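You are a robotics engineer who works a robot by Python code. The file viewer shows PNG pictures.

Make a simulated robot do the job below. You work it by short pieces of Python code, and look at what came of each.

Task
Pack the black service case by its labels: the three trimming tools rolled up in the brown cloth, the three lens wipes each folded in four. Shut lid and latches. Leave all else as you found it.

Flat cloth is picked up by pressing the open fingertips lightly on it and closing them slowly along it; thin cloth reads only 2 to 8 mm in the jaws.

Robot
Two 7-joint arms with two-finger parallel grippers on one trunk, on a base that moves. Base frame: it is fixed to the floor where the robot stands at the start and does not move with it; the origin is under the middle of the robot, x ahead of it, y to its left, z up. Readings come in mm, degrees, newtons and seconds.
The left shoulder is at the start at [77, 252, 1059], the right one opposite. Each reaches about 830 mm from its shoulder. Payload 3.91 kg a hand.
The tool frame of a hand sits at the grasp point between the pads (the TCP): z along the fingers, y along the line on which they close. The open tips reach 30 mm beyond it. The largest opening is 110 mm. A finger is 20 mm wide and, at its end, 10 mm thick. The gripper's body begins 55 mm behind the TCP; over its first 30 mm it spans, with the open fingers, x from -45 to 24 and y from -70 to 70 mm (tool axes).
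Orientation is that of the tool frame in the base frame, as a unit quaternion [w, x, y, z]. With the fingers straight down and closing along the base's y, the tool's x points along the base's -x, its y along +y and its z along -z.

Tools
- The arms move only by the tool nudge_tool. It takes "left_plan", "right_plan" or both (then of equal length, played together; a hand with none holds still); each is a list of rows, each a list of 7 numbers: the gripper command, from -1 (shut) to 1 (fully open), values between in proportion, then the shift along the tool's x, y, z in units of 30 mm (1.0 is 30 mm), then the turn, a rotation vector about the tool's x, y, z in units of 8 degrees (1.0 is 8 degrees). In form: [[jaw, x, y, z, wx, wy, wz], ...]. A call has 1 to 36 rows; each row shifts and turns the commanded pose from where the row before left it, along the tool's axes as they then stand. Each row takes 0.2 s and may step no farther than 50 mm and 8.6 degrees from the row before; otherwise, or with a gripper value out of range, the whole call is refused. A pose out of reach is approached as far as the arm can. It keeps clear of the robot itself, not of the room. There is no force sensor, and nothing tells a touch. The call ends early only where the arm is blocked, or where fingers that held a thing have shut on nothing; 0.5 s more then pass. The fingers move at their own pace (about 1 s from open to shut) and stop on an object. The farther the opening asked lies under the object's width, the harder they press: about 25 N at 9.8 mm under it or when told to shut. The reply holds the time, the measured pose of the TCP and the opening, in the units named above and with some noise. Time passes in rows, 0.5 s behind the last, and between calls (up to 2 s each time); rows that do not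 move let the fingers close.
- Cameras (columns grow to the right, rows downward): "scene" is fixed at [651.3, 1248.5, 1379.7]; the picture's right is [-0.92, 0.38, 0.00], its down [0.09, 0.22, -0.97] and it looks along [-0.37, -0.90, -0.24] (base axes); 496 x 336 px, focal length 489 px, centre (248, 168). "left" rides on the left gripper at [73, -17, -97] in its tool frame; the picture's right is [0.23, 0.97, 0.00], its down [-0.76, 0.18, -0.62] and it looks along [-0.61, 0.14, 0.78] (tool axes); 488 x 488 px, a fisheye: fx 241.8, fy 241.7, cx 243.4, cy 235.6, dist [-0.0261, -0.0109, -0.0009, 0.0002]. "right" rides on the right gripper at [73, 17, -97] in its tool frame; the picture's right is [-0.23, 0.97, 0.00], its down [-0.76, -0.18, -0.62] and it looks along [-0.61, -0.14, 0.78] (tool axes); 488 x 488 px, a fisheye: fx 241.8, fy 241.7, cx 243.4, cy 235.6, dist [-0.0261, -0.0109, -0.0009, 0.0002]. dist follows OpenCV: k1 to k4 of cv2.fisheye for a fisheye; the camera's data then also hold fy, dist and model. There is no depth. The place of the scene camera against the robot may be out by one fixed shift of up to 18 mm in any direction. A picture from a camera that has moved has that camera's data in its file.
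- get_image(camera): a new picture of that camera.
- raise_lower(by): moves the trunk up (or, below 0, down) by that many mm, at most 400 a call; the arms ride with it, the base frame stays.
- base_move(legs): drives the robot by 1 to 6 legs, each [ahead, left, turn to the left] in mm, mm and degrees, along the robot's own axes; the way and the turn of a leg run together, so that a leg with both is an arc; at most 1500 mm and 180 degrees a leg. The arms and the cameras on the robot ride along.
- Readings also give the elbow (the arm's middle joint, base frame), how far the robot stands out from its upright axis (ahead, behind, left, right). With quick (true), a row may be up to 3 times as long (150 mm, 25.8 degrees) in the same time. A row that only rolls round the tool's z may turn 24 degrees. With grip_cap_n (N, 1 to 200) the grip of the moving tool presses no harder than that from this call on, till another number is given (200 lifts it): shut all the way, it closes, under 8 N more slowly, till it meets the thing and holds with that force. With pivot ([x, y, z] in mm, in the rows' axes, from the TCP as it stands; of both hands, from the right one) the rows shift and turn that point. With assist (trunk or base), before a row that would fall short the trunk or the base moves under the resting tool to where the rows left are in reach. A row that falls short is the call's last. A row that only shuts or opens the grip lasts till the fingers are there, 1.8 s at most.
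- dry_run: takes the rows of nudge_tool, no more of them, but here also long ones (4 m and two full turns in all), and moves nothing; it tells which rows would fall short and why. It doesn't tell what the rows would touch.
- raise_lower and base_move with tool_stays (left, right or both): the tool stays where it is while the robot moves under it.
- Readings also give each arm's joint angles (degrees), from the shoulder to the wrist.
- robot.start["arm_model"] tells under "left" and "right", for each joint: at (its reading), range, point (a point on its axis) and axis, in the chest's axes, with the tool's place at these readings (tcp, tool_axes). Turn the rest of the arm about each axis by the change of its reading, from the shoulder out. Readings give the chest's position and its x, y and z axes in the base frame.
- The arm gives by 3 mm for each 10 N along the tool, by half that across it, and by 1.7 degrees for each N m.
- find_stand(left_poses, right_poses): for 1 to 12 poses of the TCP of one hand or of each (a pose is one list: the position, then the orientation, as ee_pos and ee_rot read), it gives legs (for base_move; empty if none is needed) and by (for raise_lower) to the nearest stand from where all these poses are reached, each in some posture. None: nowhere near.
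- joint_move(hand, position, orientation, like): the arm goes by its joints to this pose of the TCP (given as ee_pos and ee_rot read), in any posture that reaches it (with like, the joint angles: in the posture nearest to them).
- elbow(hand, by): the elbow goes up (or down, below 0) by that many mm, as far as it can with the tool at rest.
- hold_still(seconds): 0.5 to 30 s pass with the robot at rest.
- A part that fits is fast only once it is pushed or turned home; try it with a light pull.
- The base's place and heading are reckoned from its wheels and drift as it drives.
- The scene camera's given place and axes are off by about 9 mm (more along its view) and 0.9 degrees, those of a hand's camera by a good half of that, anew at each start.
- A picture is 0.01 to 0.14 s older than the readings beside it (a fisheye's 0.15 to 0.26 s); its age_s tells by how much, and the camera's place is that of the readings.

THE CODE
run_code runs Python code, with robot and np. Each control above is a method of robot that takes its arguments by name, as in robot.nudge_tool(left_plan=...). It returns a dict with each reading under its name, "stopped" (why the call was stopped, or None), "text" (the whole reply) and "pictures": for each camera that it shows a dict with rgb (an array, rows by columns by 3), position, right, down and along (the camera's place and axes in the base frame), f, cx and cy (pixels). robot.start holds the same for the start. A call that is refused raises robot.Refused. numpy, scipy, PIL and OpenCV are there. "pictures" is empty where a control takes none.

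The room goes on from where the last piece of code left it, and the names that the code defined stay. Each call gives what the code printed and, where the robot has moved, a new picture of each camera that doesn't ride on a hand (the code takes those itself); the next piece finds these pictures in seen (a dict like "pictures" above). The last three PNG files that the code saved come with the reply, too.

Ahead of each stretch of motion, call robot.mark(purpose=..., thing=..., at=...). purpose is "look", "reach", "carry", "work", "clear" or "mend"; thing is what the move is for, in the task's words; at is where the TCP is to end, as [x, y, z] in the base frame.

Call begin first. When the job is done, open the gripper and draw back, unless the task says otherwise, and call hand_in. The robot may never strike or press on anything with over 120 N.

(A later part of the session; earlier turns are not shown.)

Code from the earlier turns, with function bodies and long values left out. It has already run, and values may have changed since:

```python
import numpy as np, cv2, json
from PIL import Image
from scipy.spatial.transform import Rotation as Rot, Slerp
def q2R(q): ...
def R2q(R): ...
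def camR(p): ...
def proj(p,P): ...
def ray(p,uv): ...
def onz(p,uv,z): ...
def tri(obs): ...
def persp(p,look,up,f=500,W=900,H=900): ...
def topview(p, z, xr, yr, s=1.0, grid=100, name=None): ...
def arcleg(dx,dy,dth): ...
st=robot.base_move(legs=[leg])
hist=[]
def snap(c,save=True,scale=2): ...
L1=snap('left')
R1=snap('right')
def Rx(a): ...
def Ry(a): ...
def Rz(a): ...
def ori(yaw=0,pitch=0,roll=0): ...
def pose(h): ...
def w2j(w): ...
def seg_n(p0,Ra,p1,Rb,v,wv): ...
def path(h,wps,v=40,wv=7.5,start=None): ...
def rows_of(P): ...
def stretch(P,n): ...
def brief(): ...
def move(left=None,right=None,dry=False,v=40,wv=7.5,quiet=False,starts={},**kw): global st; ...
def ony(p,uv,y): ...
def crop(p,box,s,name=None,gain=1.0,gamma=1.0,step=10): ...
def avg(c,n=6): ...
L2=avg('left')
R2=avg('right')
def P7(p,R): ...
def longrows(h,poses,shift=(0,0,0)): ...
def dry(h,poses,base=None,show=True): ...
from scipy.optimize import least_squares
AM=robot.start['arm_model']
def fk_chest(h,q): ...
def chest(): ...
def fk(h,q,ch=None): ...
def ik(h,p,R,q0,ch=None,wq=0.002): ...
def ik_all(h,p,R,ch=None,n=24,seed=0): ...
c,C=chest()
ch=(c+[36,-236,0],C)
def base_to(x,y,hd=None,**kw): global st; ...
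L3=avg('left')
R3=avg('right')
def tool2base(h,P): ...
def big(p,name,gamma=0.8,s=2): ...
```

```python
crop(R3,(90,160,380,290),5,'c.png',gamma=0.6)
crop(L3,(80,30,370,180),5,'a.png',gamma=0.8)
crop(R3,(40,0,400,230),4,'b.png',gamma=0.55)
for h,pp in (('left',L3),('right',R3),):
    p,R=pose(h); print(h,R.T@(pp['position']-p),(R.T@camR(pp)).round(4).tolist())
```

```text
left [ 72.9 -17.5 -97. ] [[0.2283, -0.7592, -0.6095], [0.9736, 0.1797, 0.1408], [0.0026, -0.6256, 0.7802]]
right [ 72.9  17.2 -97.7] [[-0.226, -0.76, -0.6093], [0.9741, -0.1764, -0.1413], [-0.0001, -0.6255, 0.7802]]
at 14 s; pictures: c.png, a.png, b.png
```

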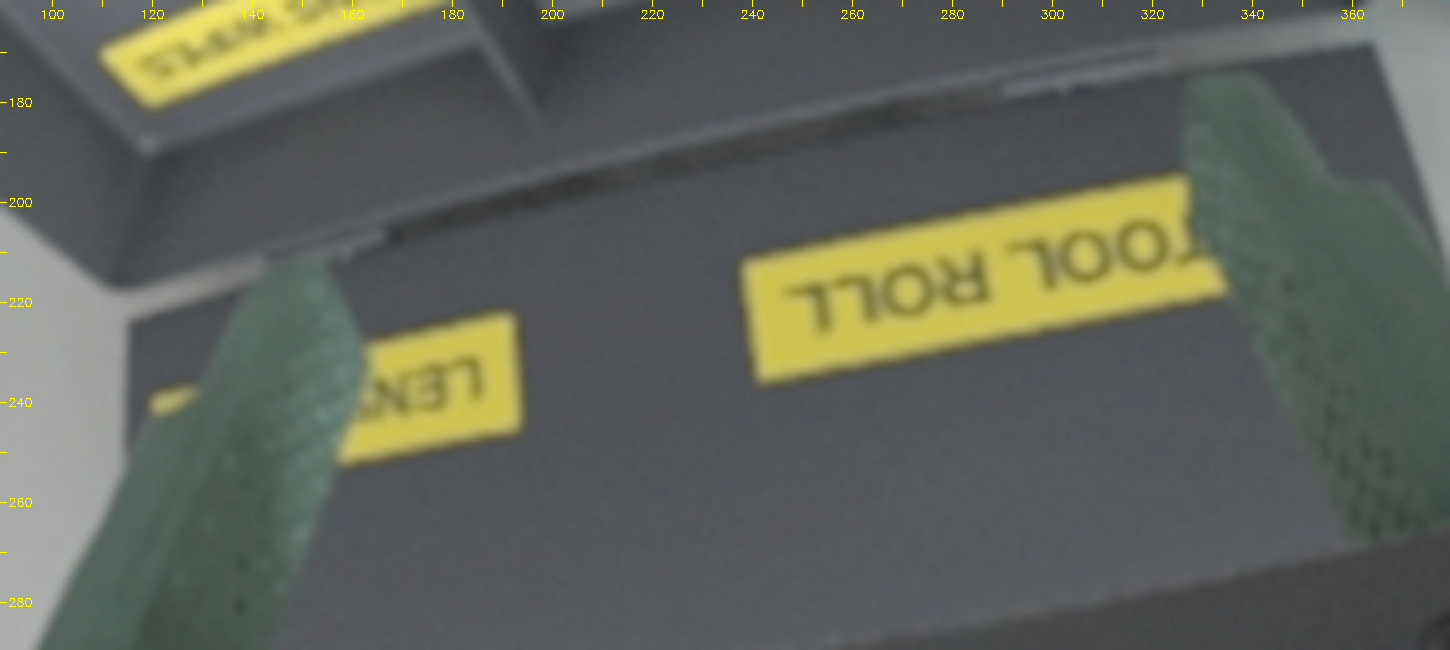

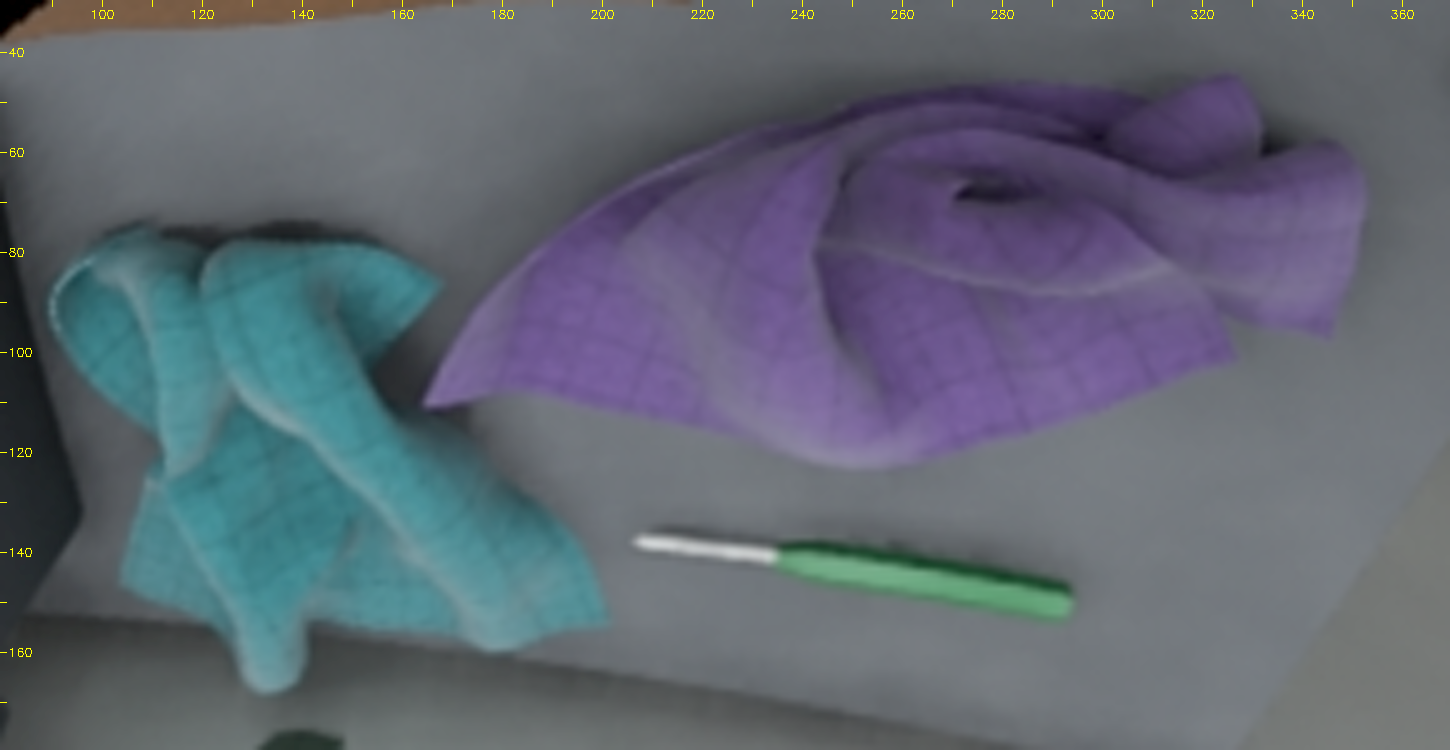

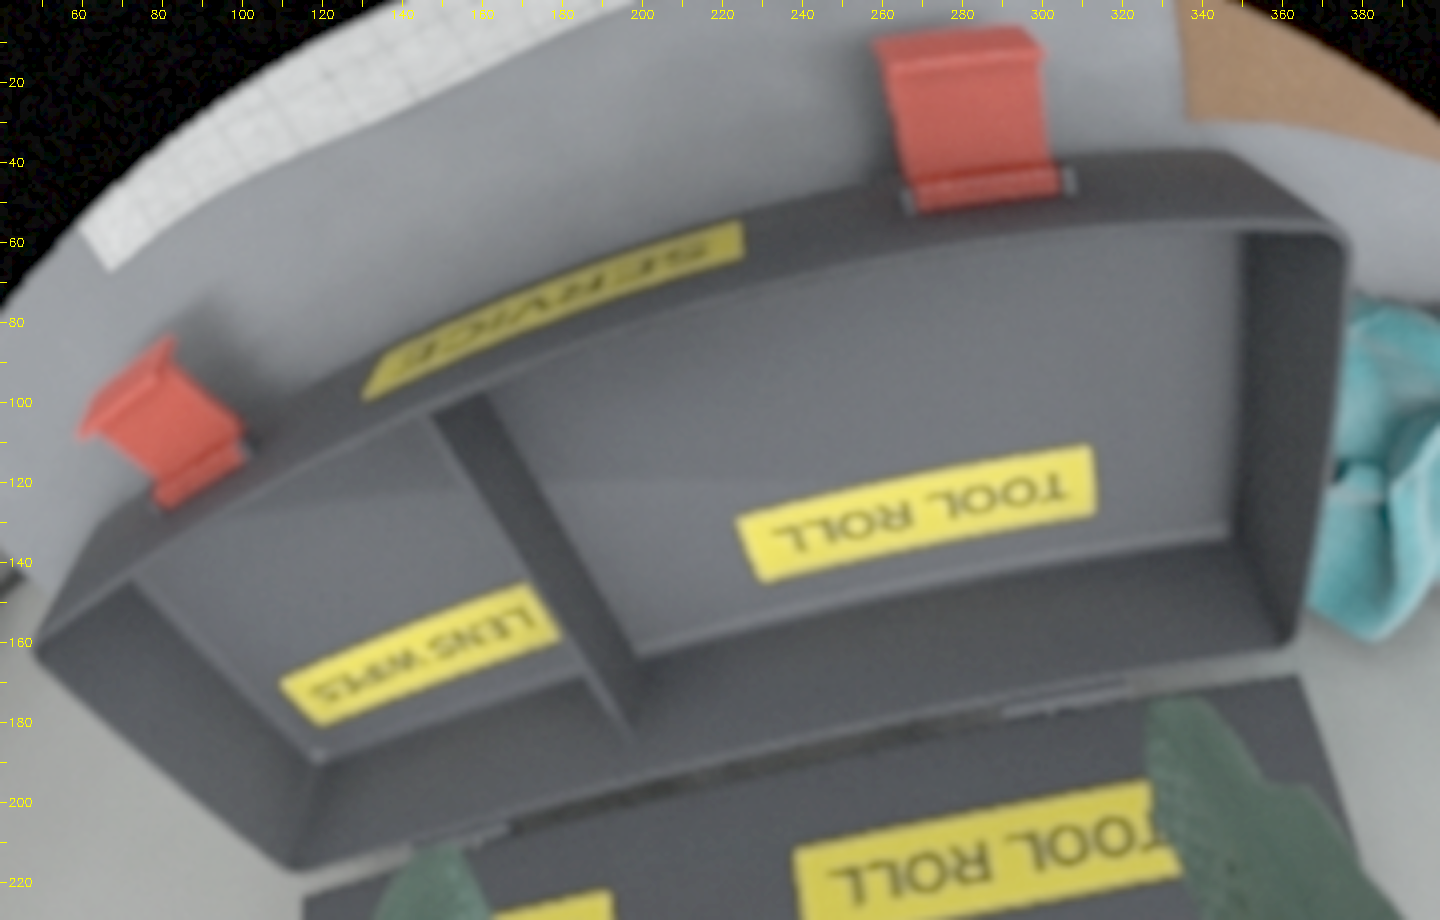

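```python
MOUNT={'left':(np.array([73,-17.3,-97.]),np.array([[0.2272,-0.7594,-0.6095],[0.9738,0.1775,0.1413],[0.0,-0.6256,0.7802]])),
       'right':(np.array([73,17.3,-97.]),np.array([[-0.2272,-0.7594,-0.6095],[0.9738,-0.1775,-0.1413],[0.0,-0.6256,0.7802]]))}
def toolcam(h):
    t,R=MOUNT[h]; return dict(position=t,right=R[:,0],down=R[:,1],along=R[:,2],f=241.8,fy=241.7,cx=243.4,cy=235.6,dist=L3['dist'],model='fisheye')
def adj(p,c,w=None):
    R=camR(p); pos=np.asarray(p['position'],float)+R@c[:3]; R=R@Rot.from_rotvec(np.radians(c[3:6])).as_matrix()
    if w is not None:
        W=Rot.from_rotvec(np.radians(w[3:6])).as_matrix(); pos=pos+w[:3]; R=W@R
    q=dict(p); q.update(position=pos,right=R[:,0],down=R[:,1],along=R[:,2]); return q
FT=np.array([[10,-55,30],[-10,-55,30],[10,55,30],[-10,55,30.]])
FO={'left':np.array([(148,177.3),(147.7,204),(321,211.8),(310.5,234)]),'right':np.array([(153.5,210),(164,233),(326.5,174.5),(327.5,202)])}
views={'L1':('left',L1,1),'R1':('right',R1,1),'L2':('left',L2,1),'R2':('right',R2,1),'L3':('left',L3,2),'R3':('right',R3,2)}
LM={ # name: (height above table or None, obs)
'brownFR':(1.5,{'L1':(193.5,118),'R1':(375.5,165.5)}),'brownFL':(1.5,{'L1':(355.5,154.5),'R1':(452,156.5)}),
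'wipeFL':(1.5,{'L1':(122,107.5),'R1':(326.5,170)}),'wipeFR':(1.5,{'L1':(15,119),'R1':(192,200),'R2':(81,47)}),
'wipeBR':(1.5,{'L1':(36,229.5),'R1':(229.5,286),'R2':(155.5,160.5),'R3':(66.5,67.5)}),'wipeBL':(1.5,{'L1':(128,248.5),'R1':(330.5,266.5),'L2':(60,122),'R2':(299,125)}),
'brownBR':(1.5,{'L2':(108,150),'R2':(352.5,147.5),'R3':(336,29.5)}),'brownBL':(1.5,{'L1':(288,297),'L2':(222.5,165.5),'R2':(438,141),'L3':(218.5,30)}),
'redtip':(None,{'L1':(310,296),'L2':(250.3,167),'L3':(262.5,25.5)}),'yeltip':(None,{'L2':(326,178.5),'L3':(376,54)}),'yelend':(None,{'L2':(367,122.5),'L1':(397,252.5)}),
'greentip':(None,{'L2':(215.5,219.3),'L3':(206.5,138),'R3':(436.5,123)}),'greenneck':(None,{'L2':(234.5,221.5),'L3':(235,140.7),'R3':(449,122.5)}),'greenend':(None,{'L2':(273,227),'L3':(294,150),'R2':(450,184.5)}),
'purpleA':(None,{'L2':(188,208),'L3':(164,111)}),'tealA':(None,{'L2':(211.5,226),'L3':(201,154.5)}),'tealB':(None,{'L2':(190,190.5),'L3':(168,86.5)}),
'lab2':(None,{'L2':(41,230),'R2':(244.5,267),'R3':(192.5,222)}),'lab3':(None,{'L2':(38,243.5),'R2':(246.5,283.5),'R3':(194,245.5)}),
'lab5':(None,{'L2':(58,235),'R2':(275.5,261.5),'R3':(238,211.5)}),'lab6':(None,{'L2':(55,249),'R2':(277.5,278.5),'R3':(241,236)}),
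'lidBR':(None,{'L2':(14.5,212.5),'R2':(181.3,264.3),'R3':(115.5,223.5)}),'lidBL':(None,{'L3':(80.5,170),'R3':(364,168)}),
'divtop':(None,{'L2':(50,209),'R2':(246.5,240),'R3':(198,185)}),'divfloor':(None,{'L2':(55.5,197),'R2':(245.5,225),'R3':(199,163.5)}),
'floorBR':(None,{'L2':(23,191),'R2':(181,237.5),'R3':(119,189)}),'floorBL':(None,{'L3':(66,137.5),'R3':(346.5,133)}),
'flab':(None,{'L2':(68.5,194),'R2':(269,215),'R3':(230,145),'L3':(25.5,131)}),'flab2':(None,{'L2':(64.5,185.5),'R2':(266.5,205.5),'R3':(223.5,129),'L3':(21,118.5)}),
'rimFL':(None,{'L2':(101,184),'R2':(371,181.5),'R3':(374,58)}),'rimBR':(None,{'L2':(14,208.5),'R2':(179,259.5),'R3':(113,217.5)}),'rimBL':(None,{'L3':(78,163),'R3':(362,160.5)}),
'latchLa':(None,{'L2':(50.5,155),'R2':(306,161),'R3':(257.5,9.5)}),'latchLb':(None,{'L2':(66,155),'R2':(333.5,159),'R3':(297,6)}),
'hingeLa':(None,{'L2':(60,167),'R2':(306.5,177.5),'R3':(269,52)}),'hingeLb':(None,{'L2':(76,168.5),'R2':(330.5,172.5),'R3':(304,47.5)}),
}
def bundle(views,LM,ref):
    vn=list(views); ln=list(LM); stands=sorted({v[2] for v in views.values()}-{ref})
    X0=np.array([tri([(views[v][1],uv) for v,uv in LM[n][1].items()])[0] for n in ln])
    def unpack(x):
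        c={'left':x[:6],'right':x[6:12]}; zt=x[12]; k=13; so={}
        for s in stands: so[s]=x[k:k+3]; k+=3
        w={}
        for v in vn: w[v]=x[k:k+6]; k+=6
        return c,zt,so,w,x[k:].reshape(-1,3)
    def cams(c,so,w):
        out={}
        for v,(h,p,s) in views.items():
            q=adj(p,c[h],w[v])
            if s in so:
                o=so[s]; W=Rz(o[2]); ctr=np.array([1000,-300,0]); R=W@camR(q); q.update(position=W@(q['position']-ctr)+ctr+[o[0],o[1],0],right=R[:,0],down=R[:,1],along=R[:,2])
            out[v]=q
        return out
    def f(x):
        c,zt,so,w,X=unpack(x); cs=cams(c,so,w); r=[]
        for h in c: r+=[(proj(adj(toolcam(h),c[h]),FT)-FO[h]).ravel()/0.7,c[h][:3]/4,c[h][3:]/0.4]
        for s in so: r.append(so[s]/[10,10,1])
        for v in w: r+=[w[v][:3]/1.5,w[v][3:]/0.2]
        for v in vn:
            idx=[i for i,n in enumerate(ln) if v in LM[n][1]]
            r.append((proj(cs[v],X[idx])-np.array([LM[ln[i]][1][v] for i in idx])).ravel()/0.7)
        r.append([(X[i,2]-zt-LM[n][0])/0.7 for i,n in enumerate(ln) if LM[n][0] is not None])
        return np.concatenate(r)
    x0=np.r_[np.zeros(12),845,np.zeros(3*len(stands)+6*len(vn)),X0.ravel()]
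    s=least_squares(f,x0,loss='soft_l1',max_nfev=30); c,zt,so,w,X=unpack(s.x)
    print('rms',np.sqrt(np.mean(s.fun**2)),'table',zt,{h:c[h].round(2).tolist() for h in c},so); print({v:w[v].round(1).tolist() for v in w})
    return c,zt,dict(zip(ln,X)),cams(c,so,w)
CAL,ZT,PT,CV=bundle(views,LM,2)
for n in PT: print(n,PT[n])
```

```text
rms 0.7761268687615721 table 843.7038693825689 {'left': [6.5, -3.07, -1.14, -0.04, -0.16, -0.1], 'right': [1.67, -1.22, -0.35, 0.36, 0.31, -0.45]} {1: array([0.3, 4.4, 0.2])}
{'L1': [-0.8, -2.5, 0.7, -0.1, 0.1, 0.0], 'R1': [0.1, 1.2, 0.1, 0.1, 0.0, 0.1], 'L2': [-0.3, -0.4, 0.5, 0.1, 0.1, -0.0], 'R2': [1.3, 0.9, -1.9, 0.2, 0.0, 0.1], 'L3': [0.5, -0.5, 0.6, -0.2, -0.1, 0.0], 'R3': [-0.5, 0.4, -0.6, 0.0, 0.0, 0.0]}
brownFR [986.  -36.4 845.2]
brownFL [1208.6  -28.7  845.2]
wipeFL [884.9 -31.4 845.2]
wipeFR [634.4 -39.5 845.1]
wipeBR [ 638.1 -290.8  845.4]
wipeBL [ 889.5 -283.5  845.1]
brownBR [ 992.3 -353.9  845. ]
brownBL [1217.4 -347.5  845.4]
redtip [1263.4 -330.2  850.7]
yeltip [1395.6 -309.4  852.2]
yelend [1395.6 -173.4  851.6]
greentip [1225.7 -524.2  852.7]
greenneck [1269.9 -521.1  850.3]
greenend [1360.1 -506.1  855.1]
purpleA [1163.9 -468.3  871.1]
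tealA [1219.9 -564.   851.7]
tealB [1160.8 -442.7  844.5]
lab2 [ 731.6 -578.4  956.7]
lab3 [ 731.4 -586.6  995. ]
lab5 [ 807.5 -573.1  957.7]
lab6 [ 806.8 -582.8  995.2]
lidBR [ 566.4 -577.1  924.7]
lidBL [1020.2 -563.2  921.4]
divtop [ 744.7 -565.8  893. ]
divfloor [ 749.5 -554.8  855.6]
floorBR [ 569.9 -562.6  852.2]
floorBL [ 991.3 -508.7  895.7]
flab [ 811.  -534.4  850.5]
flab2 [ 809.2 -500.2  846.5]
rimFL [1007.6 -370.   916.5]
rimBR [ 562.9 -569.8  914.2]
rimBL [1016.3 -550.8  916.2]
latchLa [ 888.3 -311.1  902.8]
latchLb [ 928.3 -310.   904.3]
hingeLa [ 891.4 -367.9  890.1]
hingeLb [ 933.5 -367.1  888.2]
at 14 s; pictures: none, as the robot has not moved
```

```python
def avg(c,n=5):
    ps=[robot.get_image(camera=c)['pictures'][c] for _ in range(n)]
    p=dict(ps[-1]); p['rgb']=np.mean([q['rgb'] for q in ps],0).round().astype(np.uint8)
    for k in ('position','right','down','along'): p[k]=np.mean([q[k] for q in ps],0)
    raw=p; p=adj(p,CAL[c]); p['raw']=raw; p['hand']=c; p['tcp']=pose(c); hist.append((c,p)); return p
def marks(p,P,name,s=2,gamma=0.8):
    im=big(p,name,gamma,s).copy()
    for X in P:
        u,v=(proj(p,X)+0.5)*s-0.5; cv2.drawMarker(im,(int(round(u)),int(round(v))),(255,0,255),cv2.MARKER_CROSS,9,1)
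    Image.fromarray(im).save(name)
Lw=[dict(p=[1315,-513,945],R=ori(-80.6),w=42)]
r=move(Lw,dry=True)
if 'every row' in r['text']:
    robot.mark(purpose='reach',thing='green trimming tool',at=[1315,-513,877])
    move(Lw)
    L4=avg('left'); marks(L4,[PT['greentip'],PT['greenneck'],PT['greenend']],'left.png')
    topview(L4,851,(1150,1450),(-620,-330),3,50,'a.png')
```

```text
12 rows; every row is in reach
left 12 rows; err [-0.2  0.2  1.2] ang 0.3
left [1314.8 -512.8  946.2] z [-0.0, -0.0, -1.0] y [0.17, -0.99, 0.0] w 42.6 J [129.9, 13.0, -90.8, 40.2, 94.0, -95.9, -52.8] elb [1430.0, -227.9, 1100.6]
right [ 840.5 -379.2 1100.5] z [-0.0, -0.42, -0.91] y [1.0, -0.0, 0.0] w 110.1 J [2.5, 136.6, 44.4, 100.2, -67.3, 67.8, -137.8] elb [668.2, -43.0, 1270.1]
t 17.3 stopped None chest [1134.3, 118.5, 1069.4] {"left joints allow a turn about the tool's z of": [120.0, -220.0]}
at 17 s; pictures: scene, left.png, a.png
```

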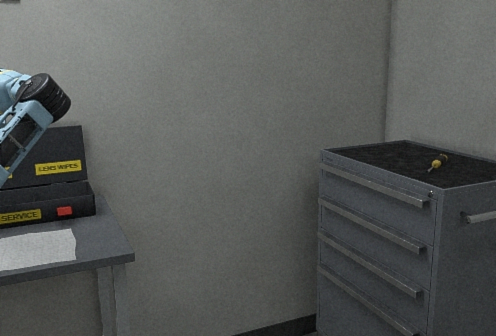

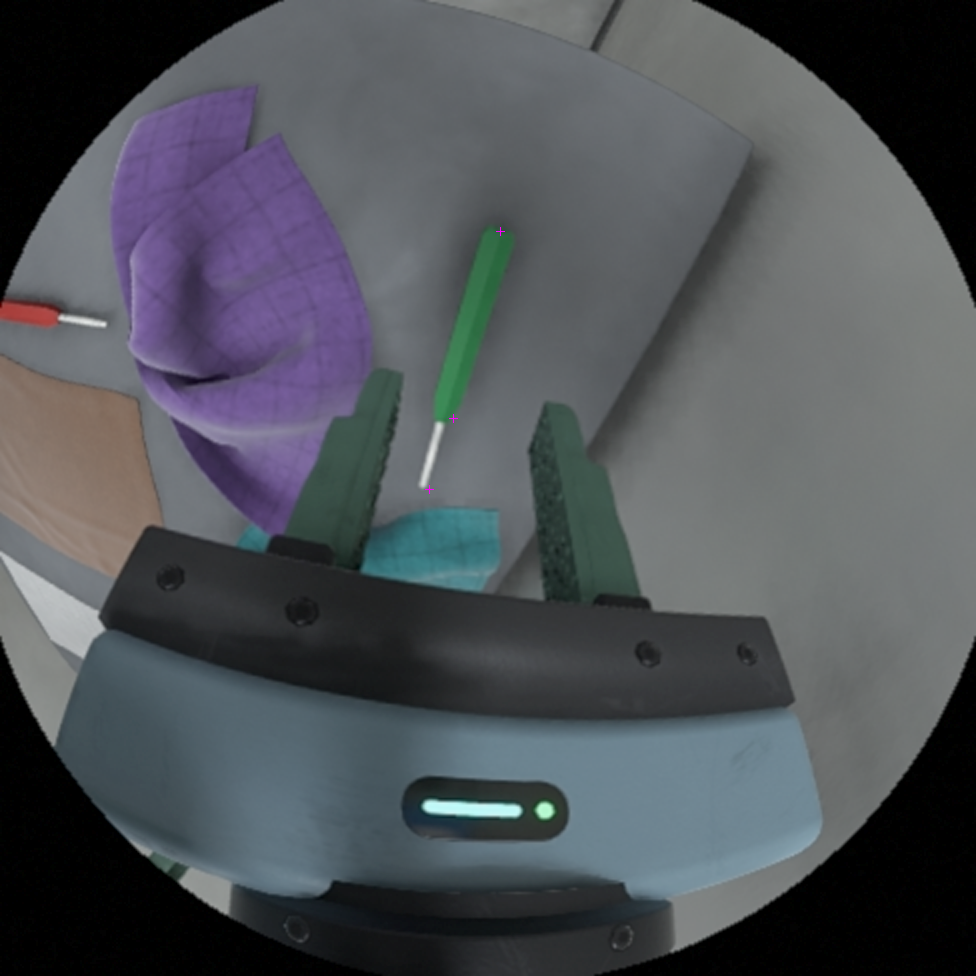

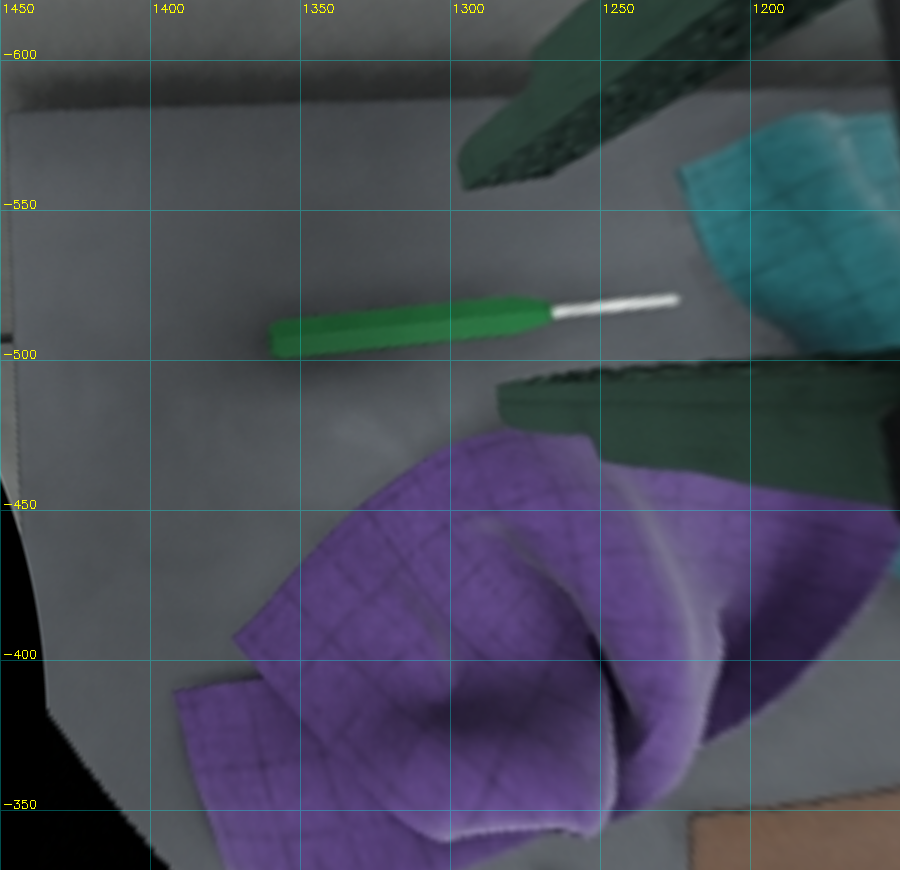

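```python
move([dict(p=[1313,-511.3,890],R=ori(-84.3),w=38,v=30),dict(p=[1313,-511.3,876.5],n=2)])
L5=avg('left'); big(L5,'a.png')
move([dict(w=0,n=1)],grip_cap_n=15)
L6=avg('left'); big(L6,'left.png')
```

```text
left 4 rows; err [ 1.  -0.1  2.2] ang 0.2
left [1314.  -511.4  878.7] z [-0.0, -0.0, -1.0] y [0.1, -1.0, 0.0] w 37.3 J [124.5, 14.5, -93.5, 43.8, 93.6, -89.3, -54.8] elb [1438.9, -229.1, 1070.0]
right [ 840.3 -379.  1100.6] z [-0.0, -0.42, -0.91] y [1.0, -0.0, 0.0] w 110.1 J [2.4, 136.6, 44.4, 100.3, -67.4, 67.7, -137.8] elb [668.0, -43.0, 1270.9]
t 18.4 stopped None chest [1134.1, 118.9, 1070.4] {"left joints allow a turn about the tool's z of": [110.0, -220.0]}
left 1 rows; err [-0.5 -0.4 -0.1] ang 0.4
left [1313.5 -511.8  878.6] z [0.0, -0.0, -1.0] y [0.1, -0.99, 0.0] w 13.0 J [124.4, 14.2, -93.5, 43.4, 93.3, -89.5, -54.8] elb [1436.8, -230.0, 1070.0]
right [ 840.2 -378.8 1100.4] z [-0.0, -0.42, -0.91] y [1.0, -0.0, 0.0] w 110.1 J [2.4, 136.6, 44.3, 100.3, -67.4, 67.7, -137.8] elb [668.0, -43.0, 1270.9]
t 20.1 stopped None chest [1134.0, 119.0, 1070.4] {"left joints allow a turn about the tool's z of": [110.0, -220.0]}
at 20 s; pictures: scene, a.png, left.png
```

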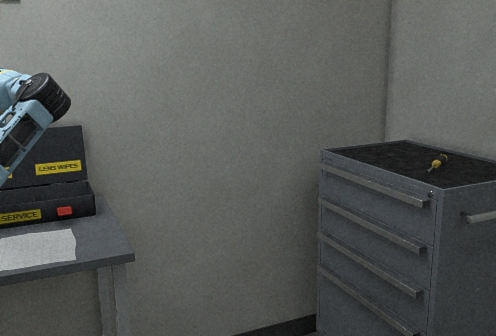

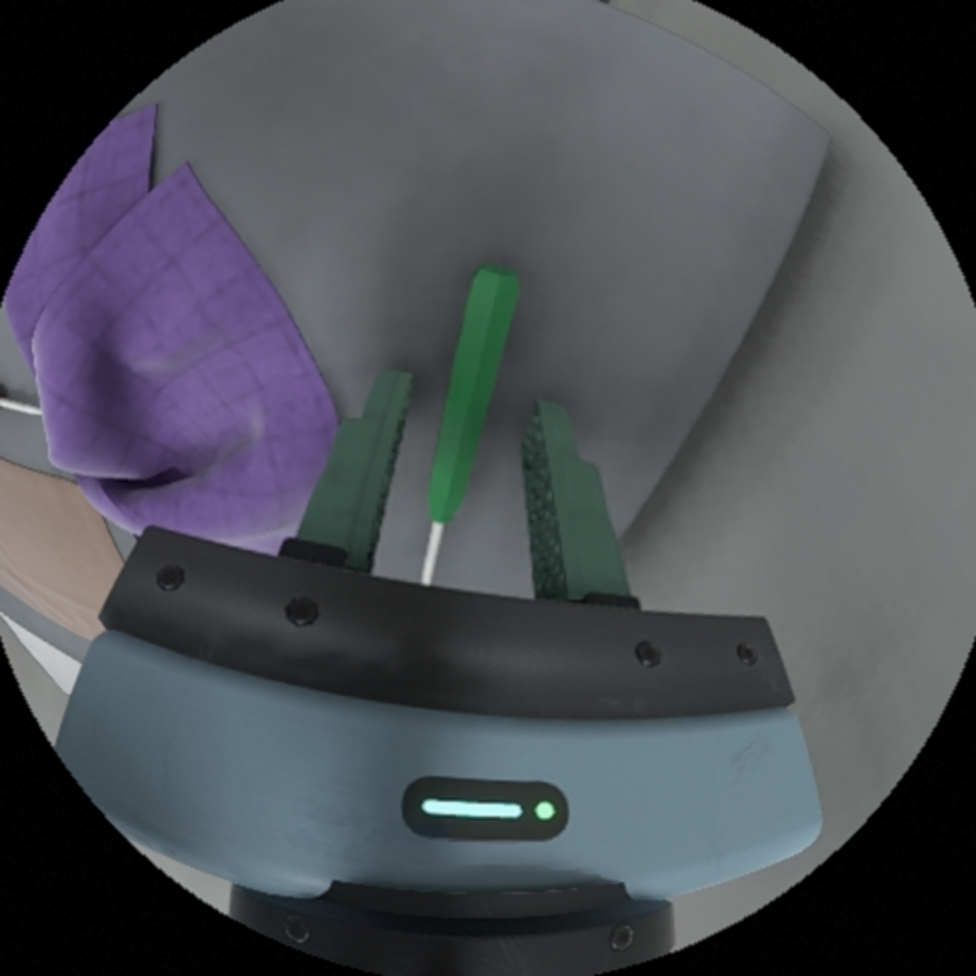

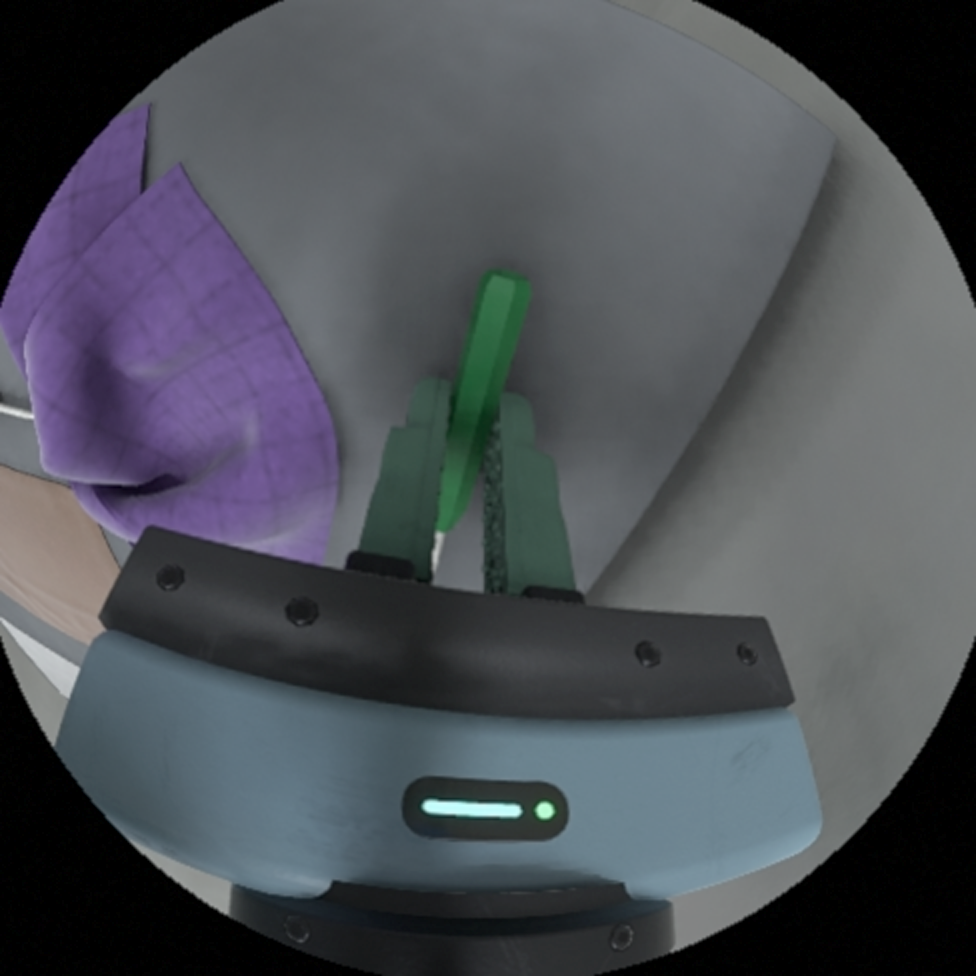

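```python
print(tri([(L4,(128.3,43.0)),(L5,(78.3,51.3))]),tri([(L4,(140,67)),(L5,(94.3,81))]),tri([(L4,(376,73)),(L5,(415,68))]),tri([(L4,(220.3,211)),(L5,(219.8,260.5))]))
print(tri([(L4,(128.3,43.0)),(L5,(78.3,51.3)),(L3,(346,97))]),tri([(L4,(140,67)),(L5,(94.3,81)),(L3,(327,101))]),tri([(L4,(376,73)),(L5,(415,68)),(L3,(320,188))]),tri([(L4,(220.3,211)),(L5,(219.8,260.5)),(L3,(235,140.7))]))
crop(L6,(190,120,300,290),6,'a.png',gamma=0.7)
p,R=pose('left'); d=ray(L6,(253.3,137)); 
for z in (848,851,854): print(z,R.T@(onz(L6,(253.3,138),z)-p),R.T@(onz(L6,(221,267),z)-p))
```

```text
(array([1391.5, -381.8,  835.4]), [0.4, 0.4]) (array([1370.3, -402.2,  836. ]), [0.5, 0.5]) (array([1453.5, -593.9,  827.9]), [0.2, 0.2]) (array([1262. , -517.4,  844.8]), [0.2, 0.2])
(array([1390.1, -391. ,  848.3]), [2.7, 1.2, 2.8]) (array([1370.1, -408.9,  846.8]), [2.6, 1.2, 3.3]) (array([1444.8, -584.9,  846.3]), [2.9, 3.5, 5.3]) (array([1265.9, -517.5,  851.8]), [1.1, 2.5, 3.5])
848 [43.8  1.8 30.8] [-55.4   2.1  30.4]
851 [44.5  1.5 27.8] [-52.3   1.8  27.4]
854 [45.3  1.2 24.8] [-49.2   1.4  24.4]
at 20 s; pictures: a.png
```

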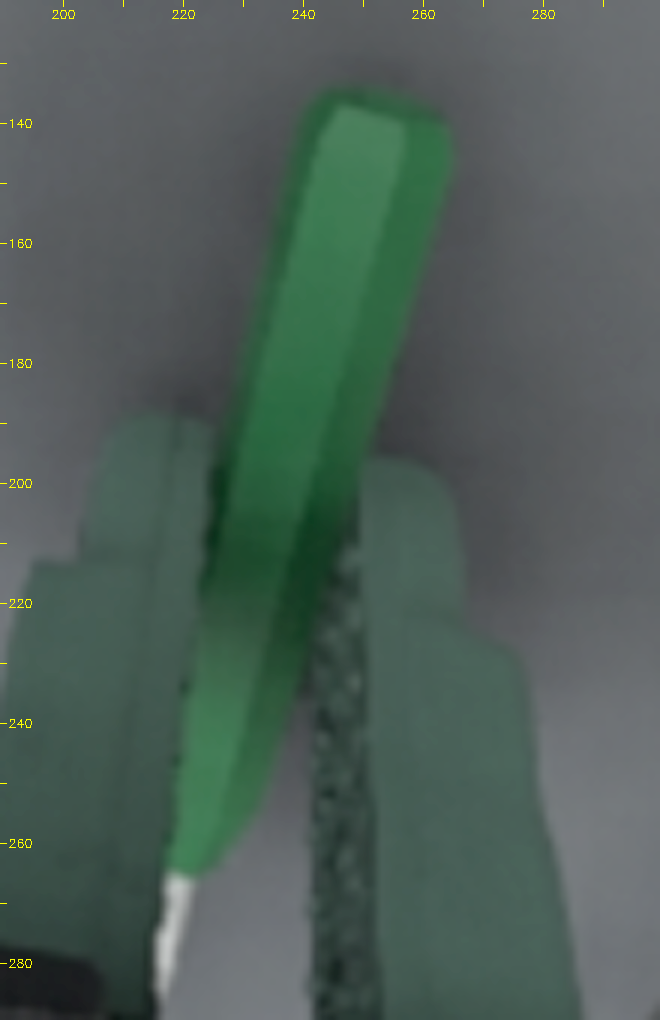

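```python
for i in range(3):
    r=robot.get_image(camera='left'); print(r['text'],r['taken'],r['pictures']['left']['age_s'],r['pictures']['left']['position'])
L7=avg('left')
print(L4['position'],L5['position'],L6['position'],L7['position'])
ims=[crop(p,(55,35,115,100),6) for p in (L5,L6,L7)]+[crop(p,(385,40,445,105),6) for p in (L5,L6,L7)]
Image.fromarray(np.vstack([np.hstack(ims[:3]),np.hstack(ims[3:])])).save('a.png')
```

```text
taken  0.22 [1383.2 -487.7  975.9]
taken  0.22 [1383.2 -487.7  975.9]
taken  0.22 [1383.2 -487.7  975.9]
[1388.9 -488.8 1042.2] [1389.3 -492.6  974.7] [1388.3 -492.8  974.9] [1388.3 -492.8  974.9]
at 20 s; pictures: a.png
```

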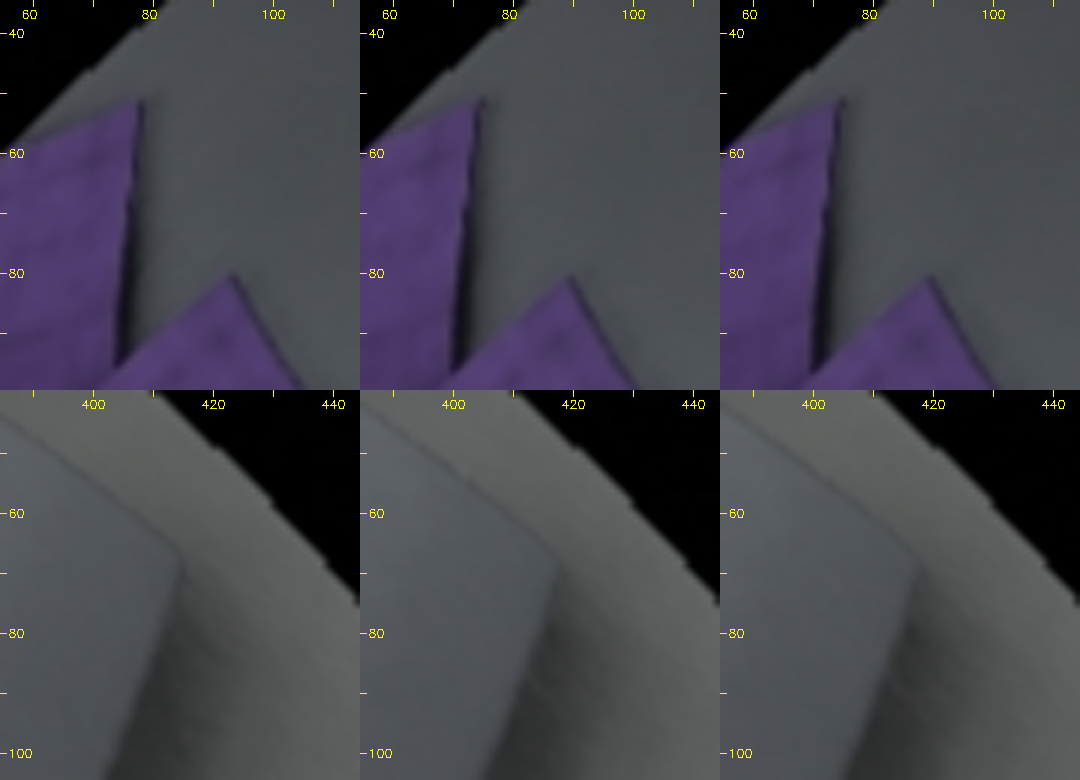

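```python
def flow(h,wps,v=38,wv=7.5,blend=40,ease=(0.45,0.15,0.0),w=None,wat=0.0,start=None):
    """rounded path through the way points [(p,R),...]; gives single-row way points for move()"""
    p0,Ra=start or pose(h); K=[(p0,Ra)]
    for p,R in wps: K.append((np.array(p,float),K[-1][1] if R is None else R))
    def lerp(A,B,t): return (A[0]+(B[0]-A[0])*t,A[1]@Rot.from_rotvec(Rot.from_matrix(A[1].T@B[1]).as_rotvec()*t).as_matrix())
    def dist(A,B): return max(np.linalg.norm(A[0]-B[0])/v,np.degrees(Rot.from_matrix(A[1].T@B[1]).magnitude())/wv)
    D=[K[0]]
    for i in range(1,len(K)):
        if i<len(K)-1:
            la=np.linalg.norm(K[i][0]-K[i-1][0]); lb=np.linalg.norm(K[i+1][0]-K[i][0])
            A=lerp(K[i],K[i-1],min(0.5,blend/max(la,1e-6))); B=lerp(K[i],K[i+1],min(0.5,blend/max(lb,1e-6)))
            s=D[-1]; D+=[lerp(s,A,t) for t in np.linspace(0,1,12)[1:]]
            D+=[lerp(lerp(A,K[i],t),lerp(K[i],B,t),t) for t in np.linspace(0,1,12)[1:]]
        else:
            s=D[-1]; D+=[lerp(s,K[i],t) for t in np.linspace(0,1,12)[1:]]
    cum=np.r_[0,np.cumsum([dist(a,b) for a,b in zip(D[:-1],D[1:])])]; T=cum[-1]
    e=list(ease); n=max(1,int(np.ceil(T-sum(e)))); steps=np.array([1.]*n+e); ss=np.cumsum(steps)/steps.sum()*T
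    out=[]
    for s in ss:
        k=min(np.searchsorted(cum,s,side='right')-1,len(D)-2); t=(s-cum[k])/max(cum[k+1]-cum[k],1e-9)
        p,R=lerp(D[k],D[k+1],min(t,1)); o=dict(p=p,R=R,n=1)
        if w is not None and s>=wat*T: o['w']=w
        out.append(o)
    return out
robot.mark(purpose='carry',thing='green trimming tool',at=[1123,-274,882])
move(flow('left',[([1313,-511,965],None),([1123,-274,965],ori(-88.5)),([1123,-274,882],None)]))
L8=avg('left'); big(L8,'left.png'); topview(L8,847,(950,1300),(-420,-100),3,50,'a.png')
```

```text
left 15 rows; err [ 0.4  1.8 -0.9] ang 0.5
left [1123.4 -272.2  881.1] z [-0.0, 0.0, -1.0] y [0.02, -1.0, -0.0] w 13.0 J [127.7, 12.9, -94.0, 100.4, 94.8, -86.0, -1.3] elb [1429.0, -230.1, 1089.0]
right [ 840.3 -379.3 1100.2] z [-0.0, -0.42, -0.91] y [1.0, -0.0, 0.0] w 110.1 J [2.3, 136.6, 44.3, 100.3, -67.5, 67.6, -137.7] elb [668.0, -43.0, 1270.9]
t 23.3 stopped None chest [1134.2, 118.5, 1070.7] {"left joints allow a turn about the tool's z of": [170.0, -170.0]}
at 23 s; pictures: scene, left.png, a.png
```

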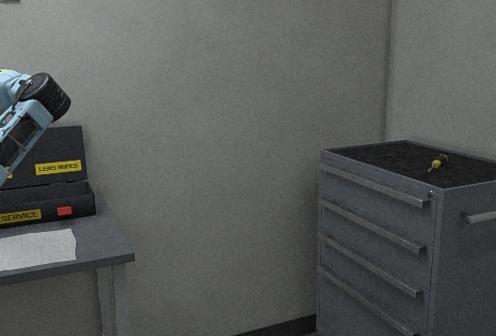

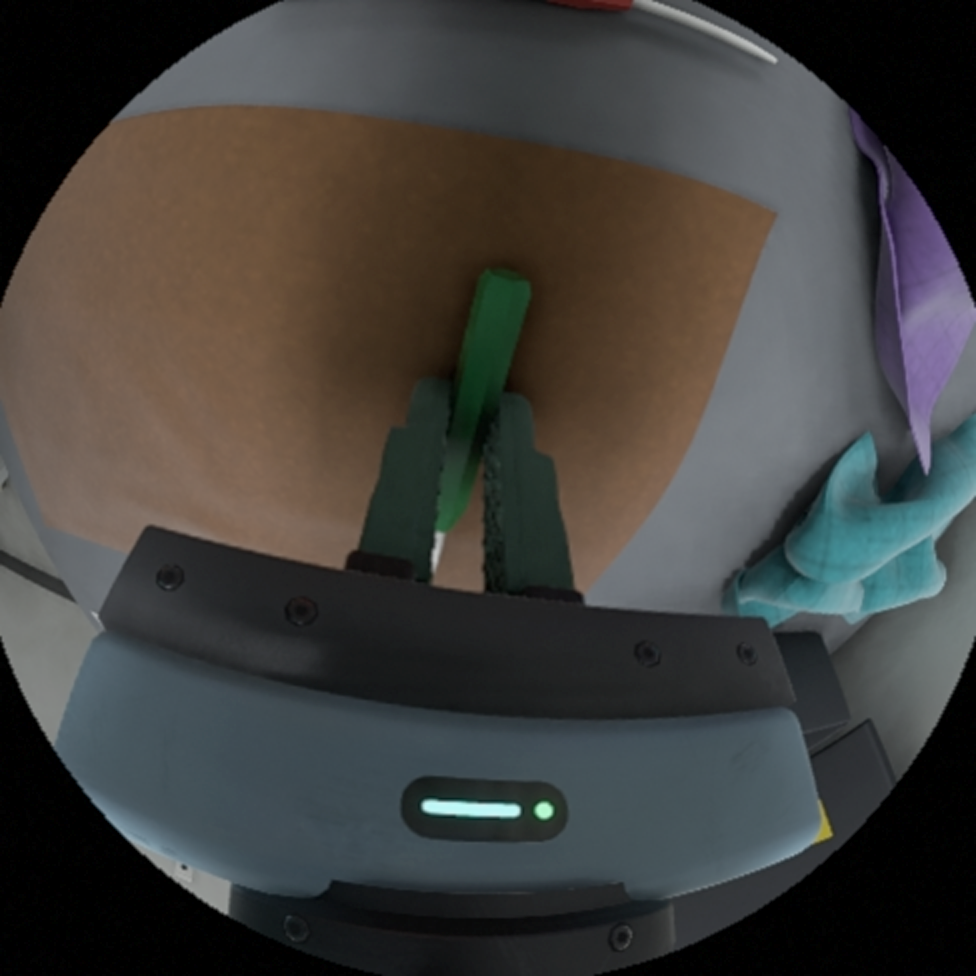

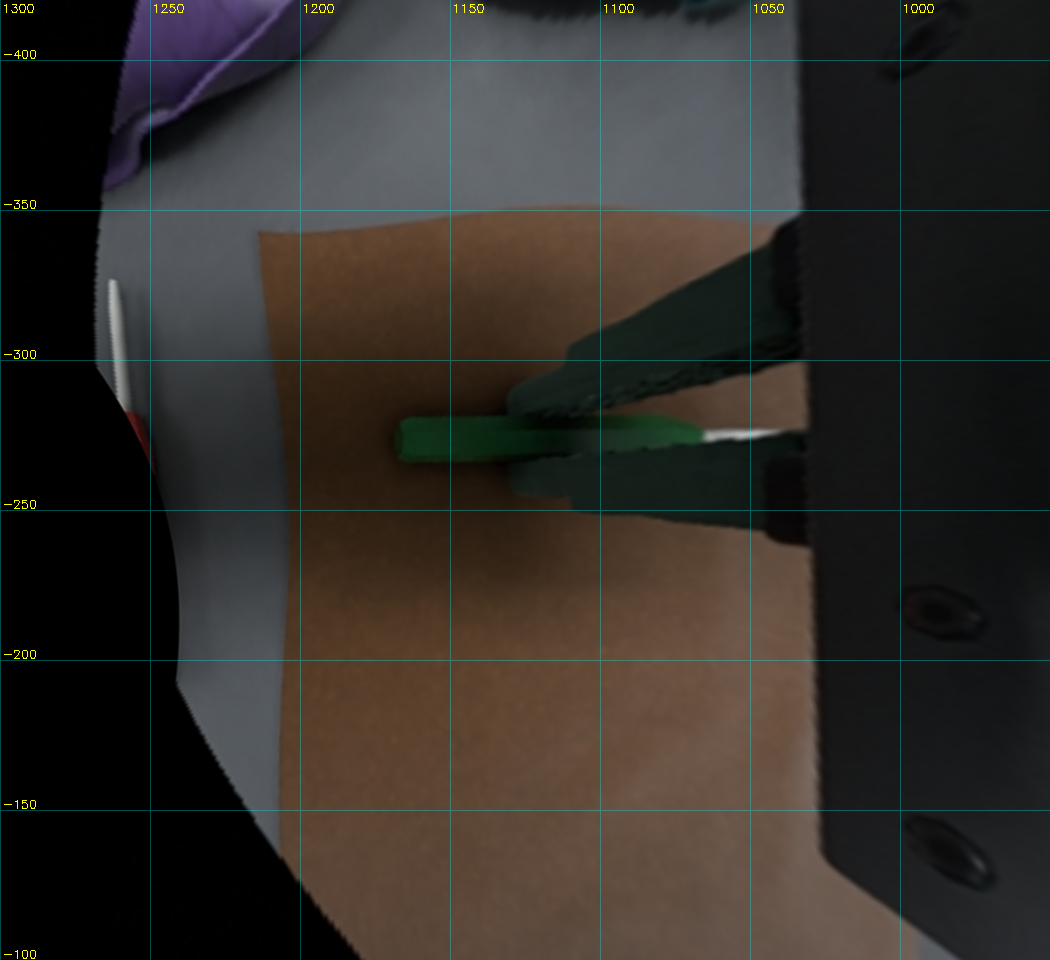

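```python
robot.mark(purpose='clear',thing='green trimming tool',at=[1123,-272,925])
move([dict(w=24,n=1)],quiet=True)
robot.mark(purpose='reach',thing='red trimming tool',at=[1254,-239,878])
move(flow('left',[([1123,-272,935],None),([1254,-239,935],ori(5.8)),([1254,-239,915],None)],w=38,wat=0.25,wv=8.4))
L9=avg('left'); big(L9,'left.png'); topview(L9,851,(1000,1450),(-400,-120),2.5,50,'a.png')
```

```text
left 1 rows; err [-0.1  0.   0. ] ang 0.0
left 15 rows; err [ 0.5  0.1 -0.5] ang 0.2
left [1254.5 -238.9  914.5] z [-0.0, -0.0, -1.0] y [1.0, 0.1, -0.0] w 37.9 J [136.3, 36.2, -97.2, 121.3, 100.1, -84.9, 90.0] elb [1557.1, -179.1, 1125.1]
right [ 840.3 -379.3 1100.2] z [-0.0, -0.42, -0.91] y [1.0, -0.0, -0.0] w 110.1 J [2.3, 136.6, 44.3, 100.3, -67.5, 67.6, -137.7] elb [668.0, -43.0, 1270.9]
t 27.3 stopped None chest [1134.1, 118.6, 1070.9] {"left joints allow a turn about the tool's z of": [260.0, -80.0]}
at 27 s; pictures: scene, left.png, a.png
```

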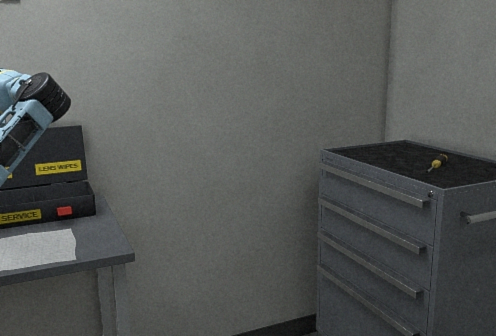

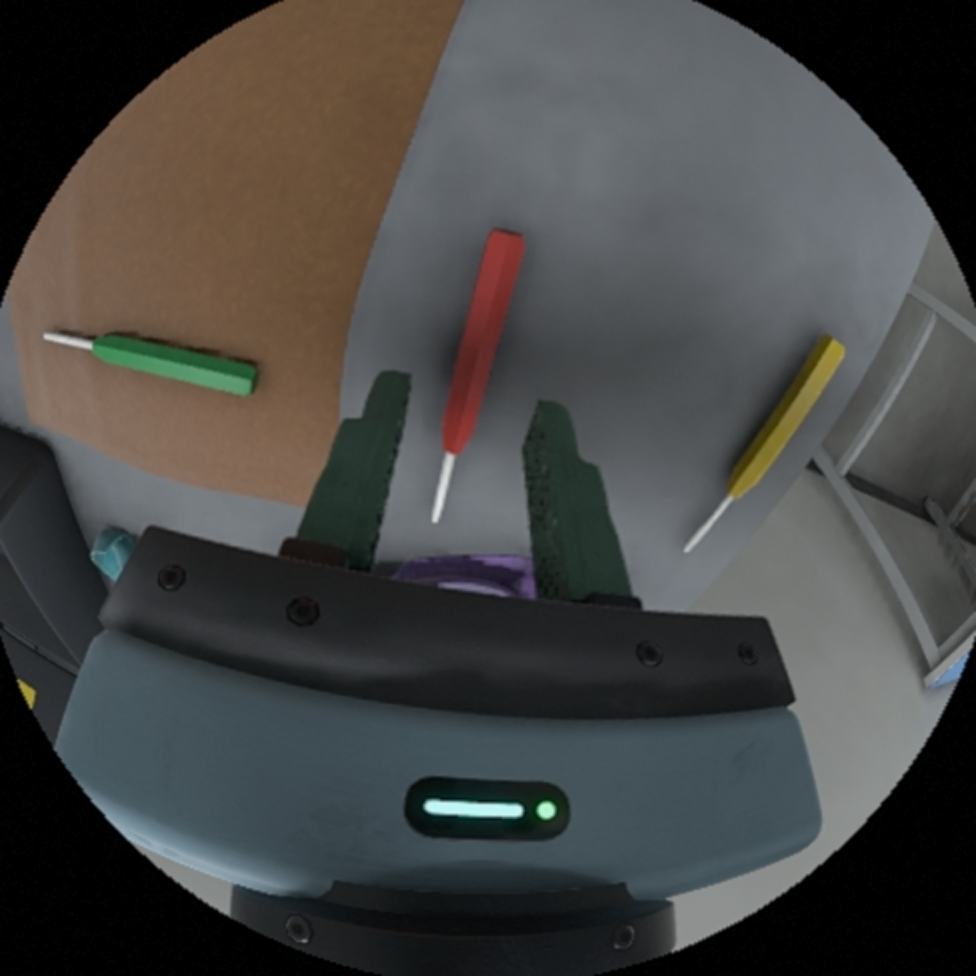

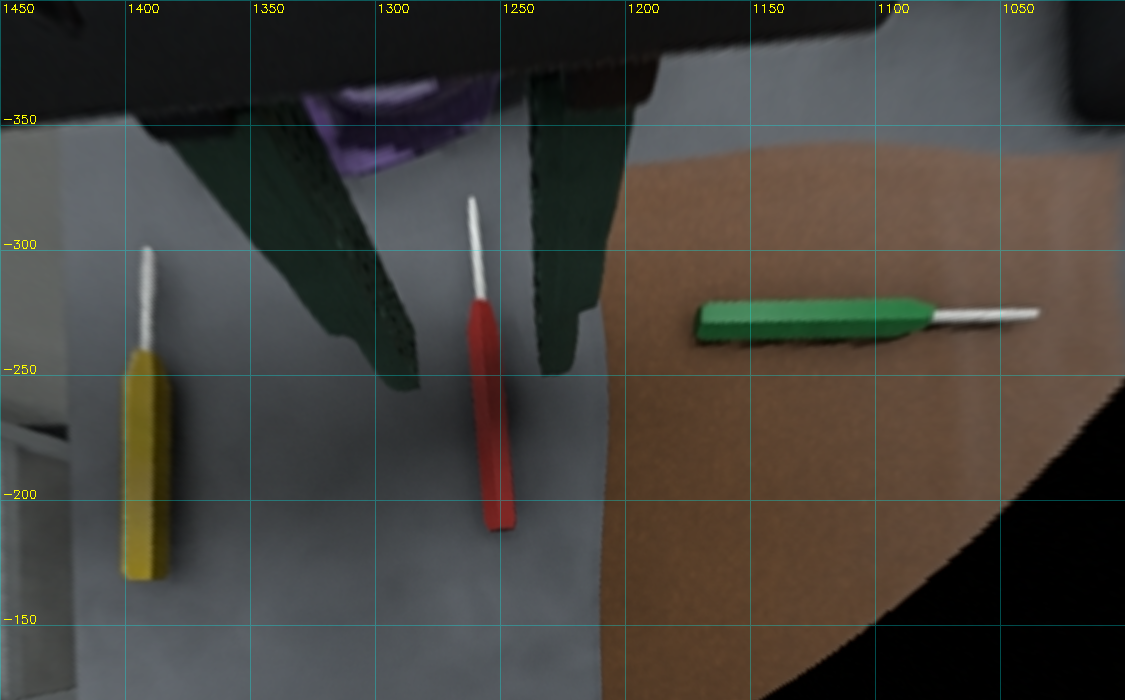

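```python
move(flow('left',[([1254.3,-236,876.5],ori(4.8))],v=25),quiet=True)
move([dict(w=0,n=1)])
La=avg('left'); big(La,'a.png')
if 9<st['left_width']<17:
    robot.mark(purpose='carry',thing='red trimming tool',at=[1123,-244,881])
    move(flow('left',[([1254,-236,925],None),([1123,-244,925],ori(-88.5)),([1123,-244.5,880.5],None)],wv=8.4))
    Lb=avg('left'); big(Lb,'left.png'); topview(Lb,852,(950,1300),(-420,-100),3,50,'b.png')
```

```text
left 4 rows; err [-0.3 -0.6  1.3] ang 0.5
left 1 rows; err [ 0.2  0.  -0.1] ang 0.3
left [1254.2 -236.6  877.7] z [0.0, 0.0, -1.0] y [1.0, 0.09, 0.0] w 13.1 J [133.6, 35.6, -100.9, 122.3, 95.4, -81.6, 90.7] elb [1555.1, -184.0, 1110.0]
right [ 840.3 -379.2 1100.3] z [-0.0, -0.42, -0.91] y [1.0, -0.0, 0.0] w 110.1 J [2.3, 136.6, 44.3, 100.3, -67.5, 67.6, -137.7] elb [668.0, -43.0, 1270.9]
t 29.8 stopped None chest [1134.0, 118.7, 1070.6] {"left joints allow a turn about the tool's z of": [260.0, -80.0]}
left 15 rows; err [-0.4  0.  -1. ] ang 0.3
left [1122.6 -244.5  879.5] z [0.0, 0.0, -1.0] y [0.03, -1.0, -0.0] w 13.0 J [128.3, 12.9, -94.5, 105.7, 94.9, -85.6, 4.2] elb [1430.1, -229.1, 1091.1]
right [ 840.3 -379.3 1100.2] z [-0.0, -0.42, -0.91] y [1.0, -0.0, 0.0] w 110.1 J [2.4, 136.6, 44.3, 100.3, -67.4, 67.7, -137.8] elb [668.0, -43.0, 1270.9]
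t 33.0 stopped None chest [1134.2, 118.4, 1070.4] {"left joints allow a turn about the tool's z of": [170.0, -170.0]}
at 33 s; pictures: scene, a.png, left.png, b.png
```

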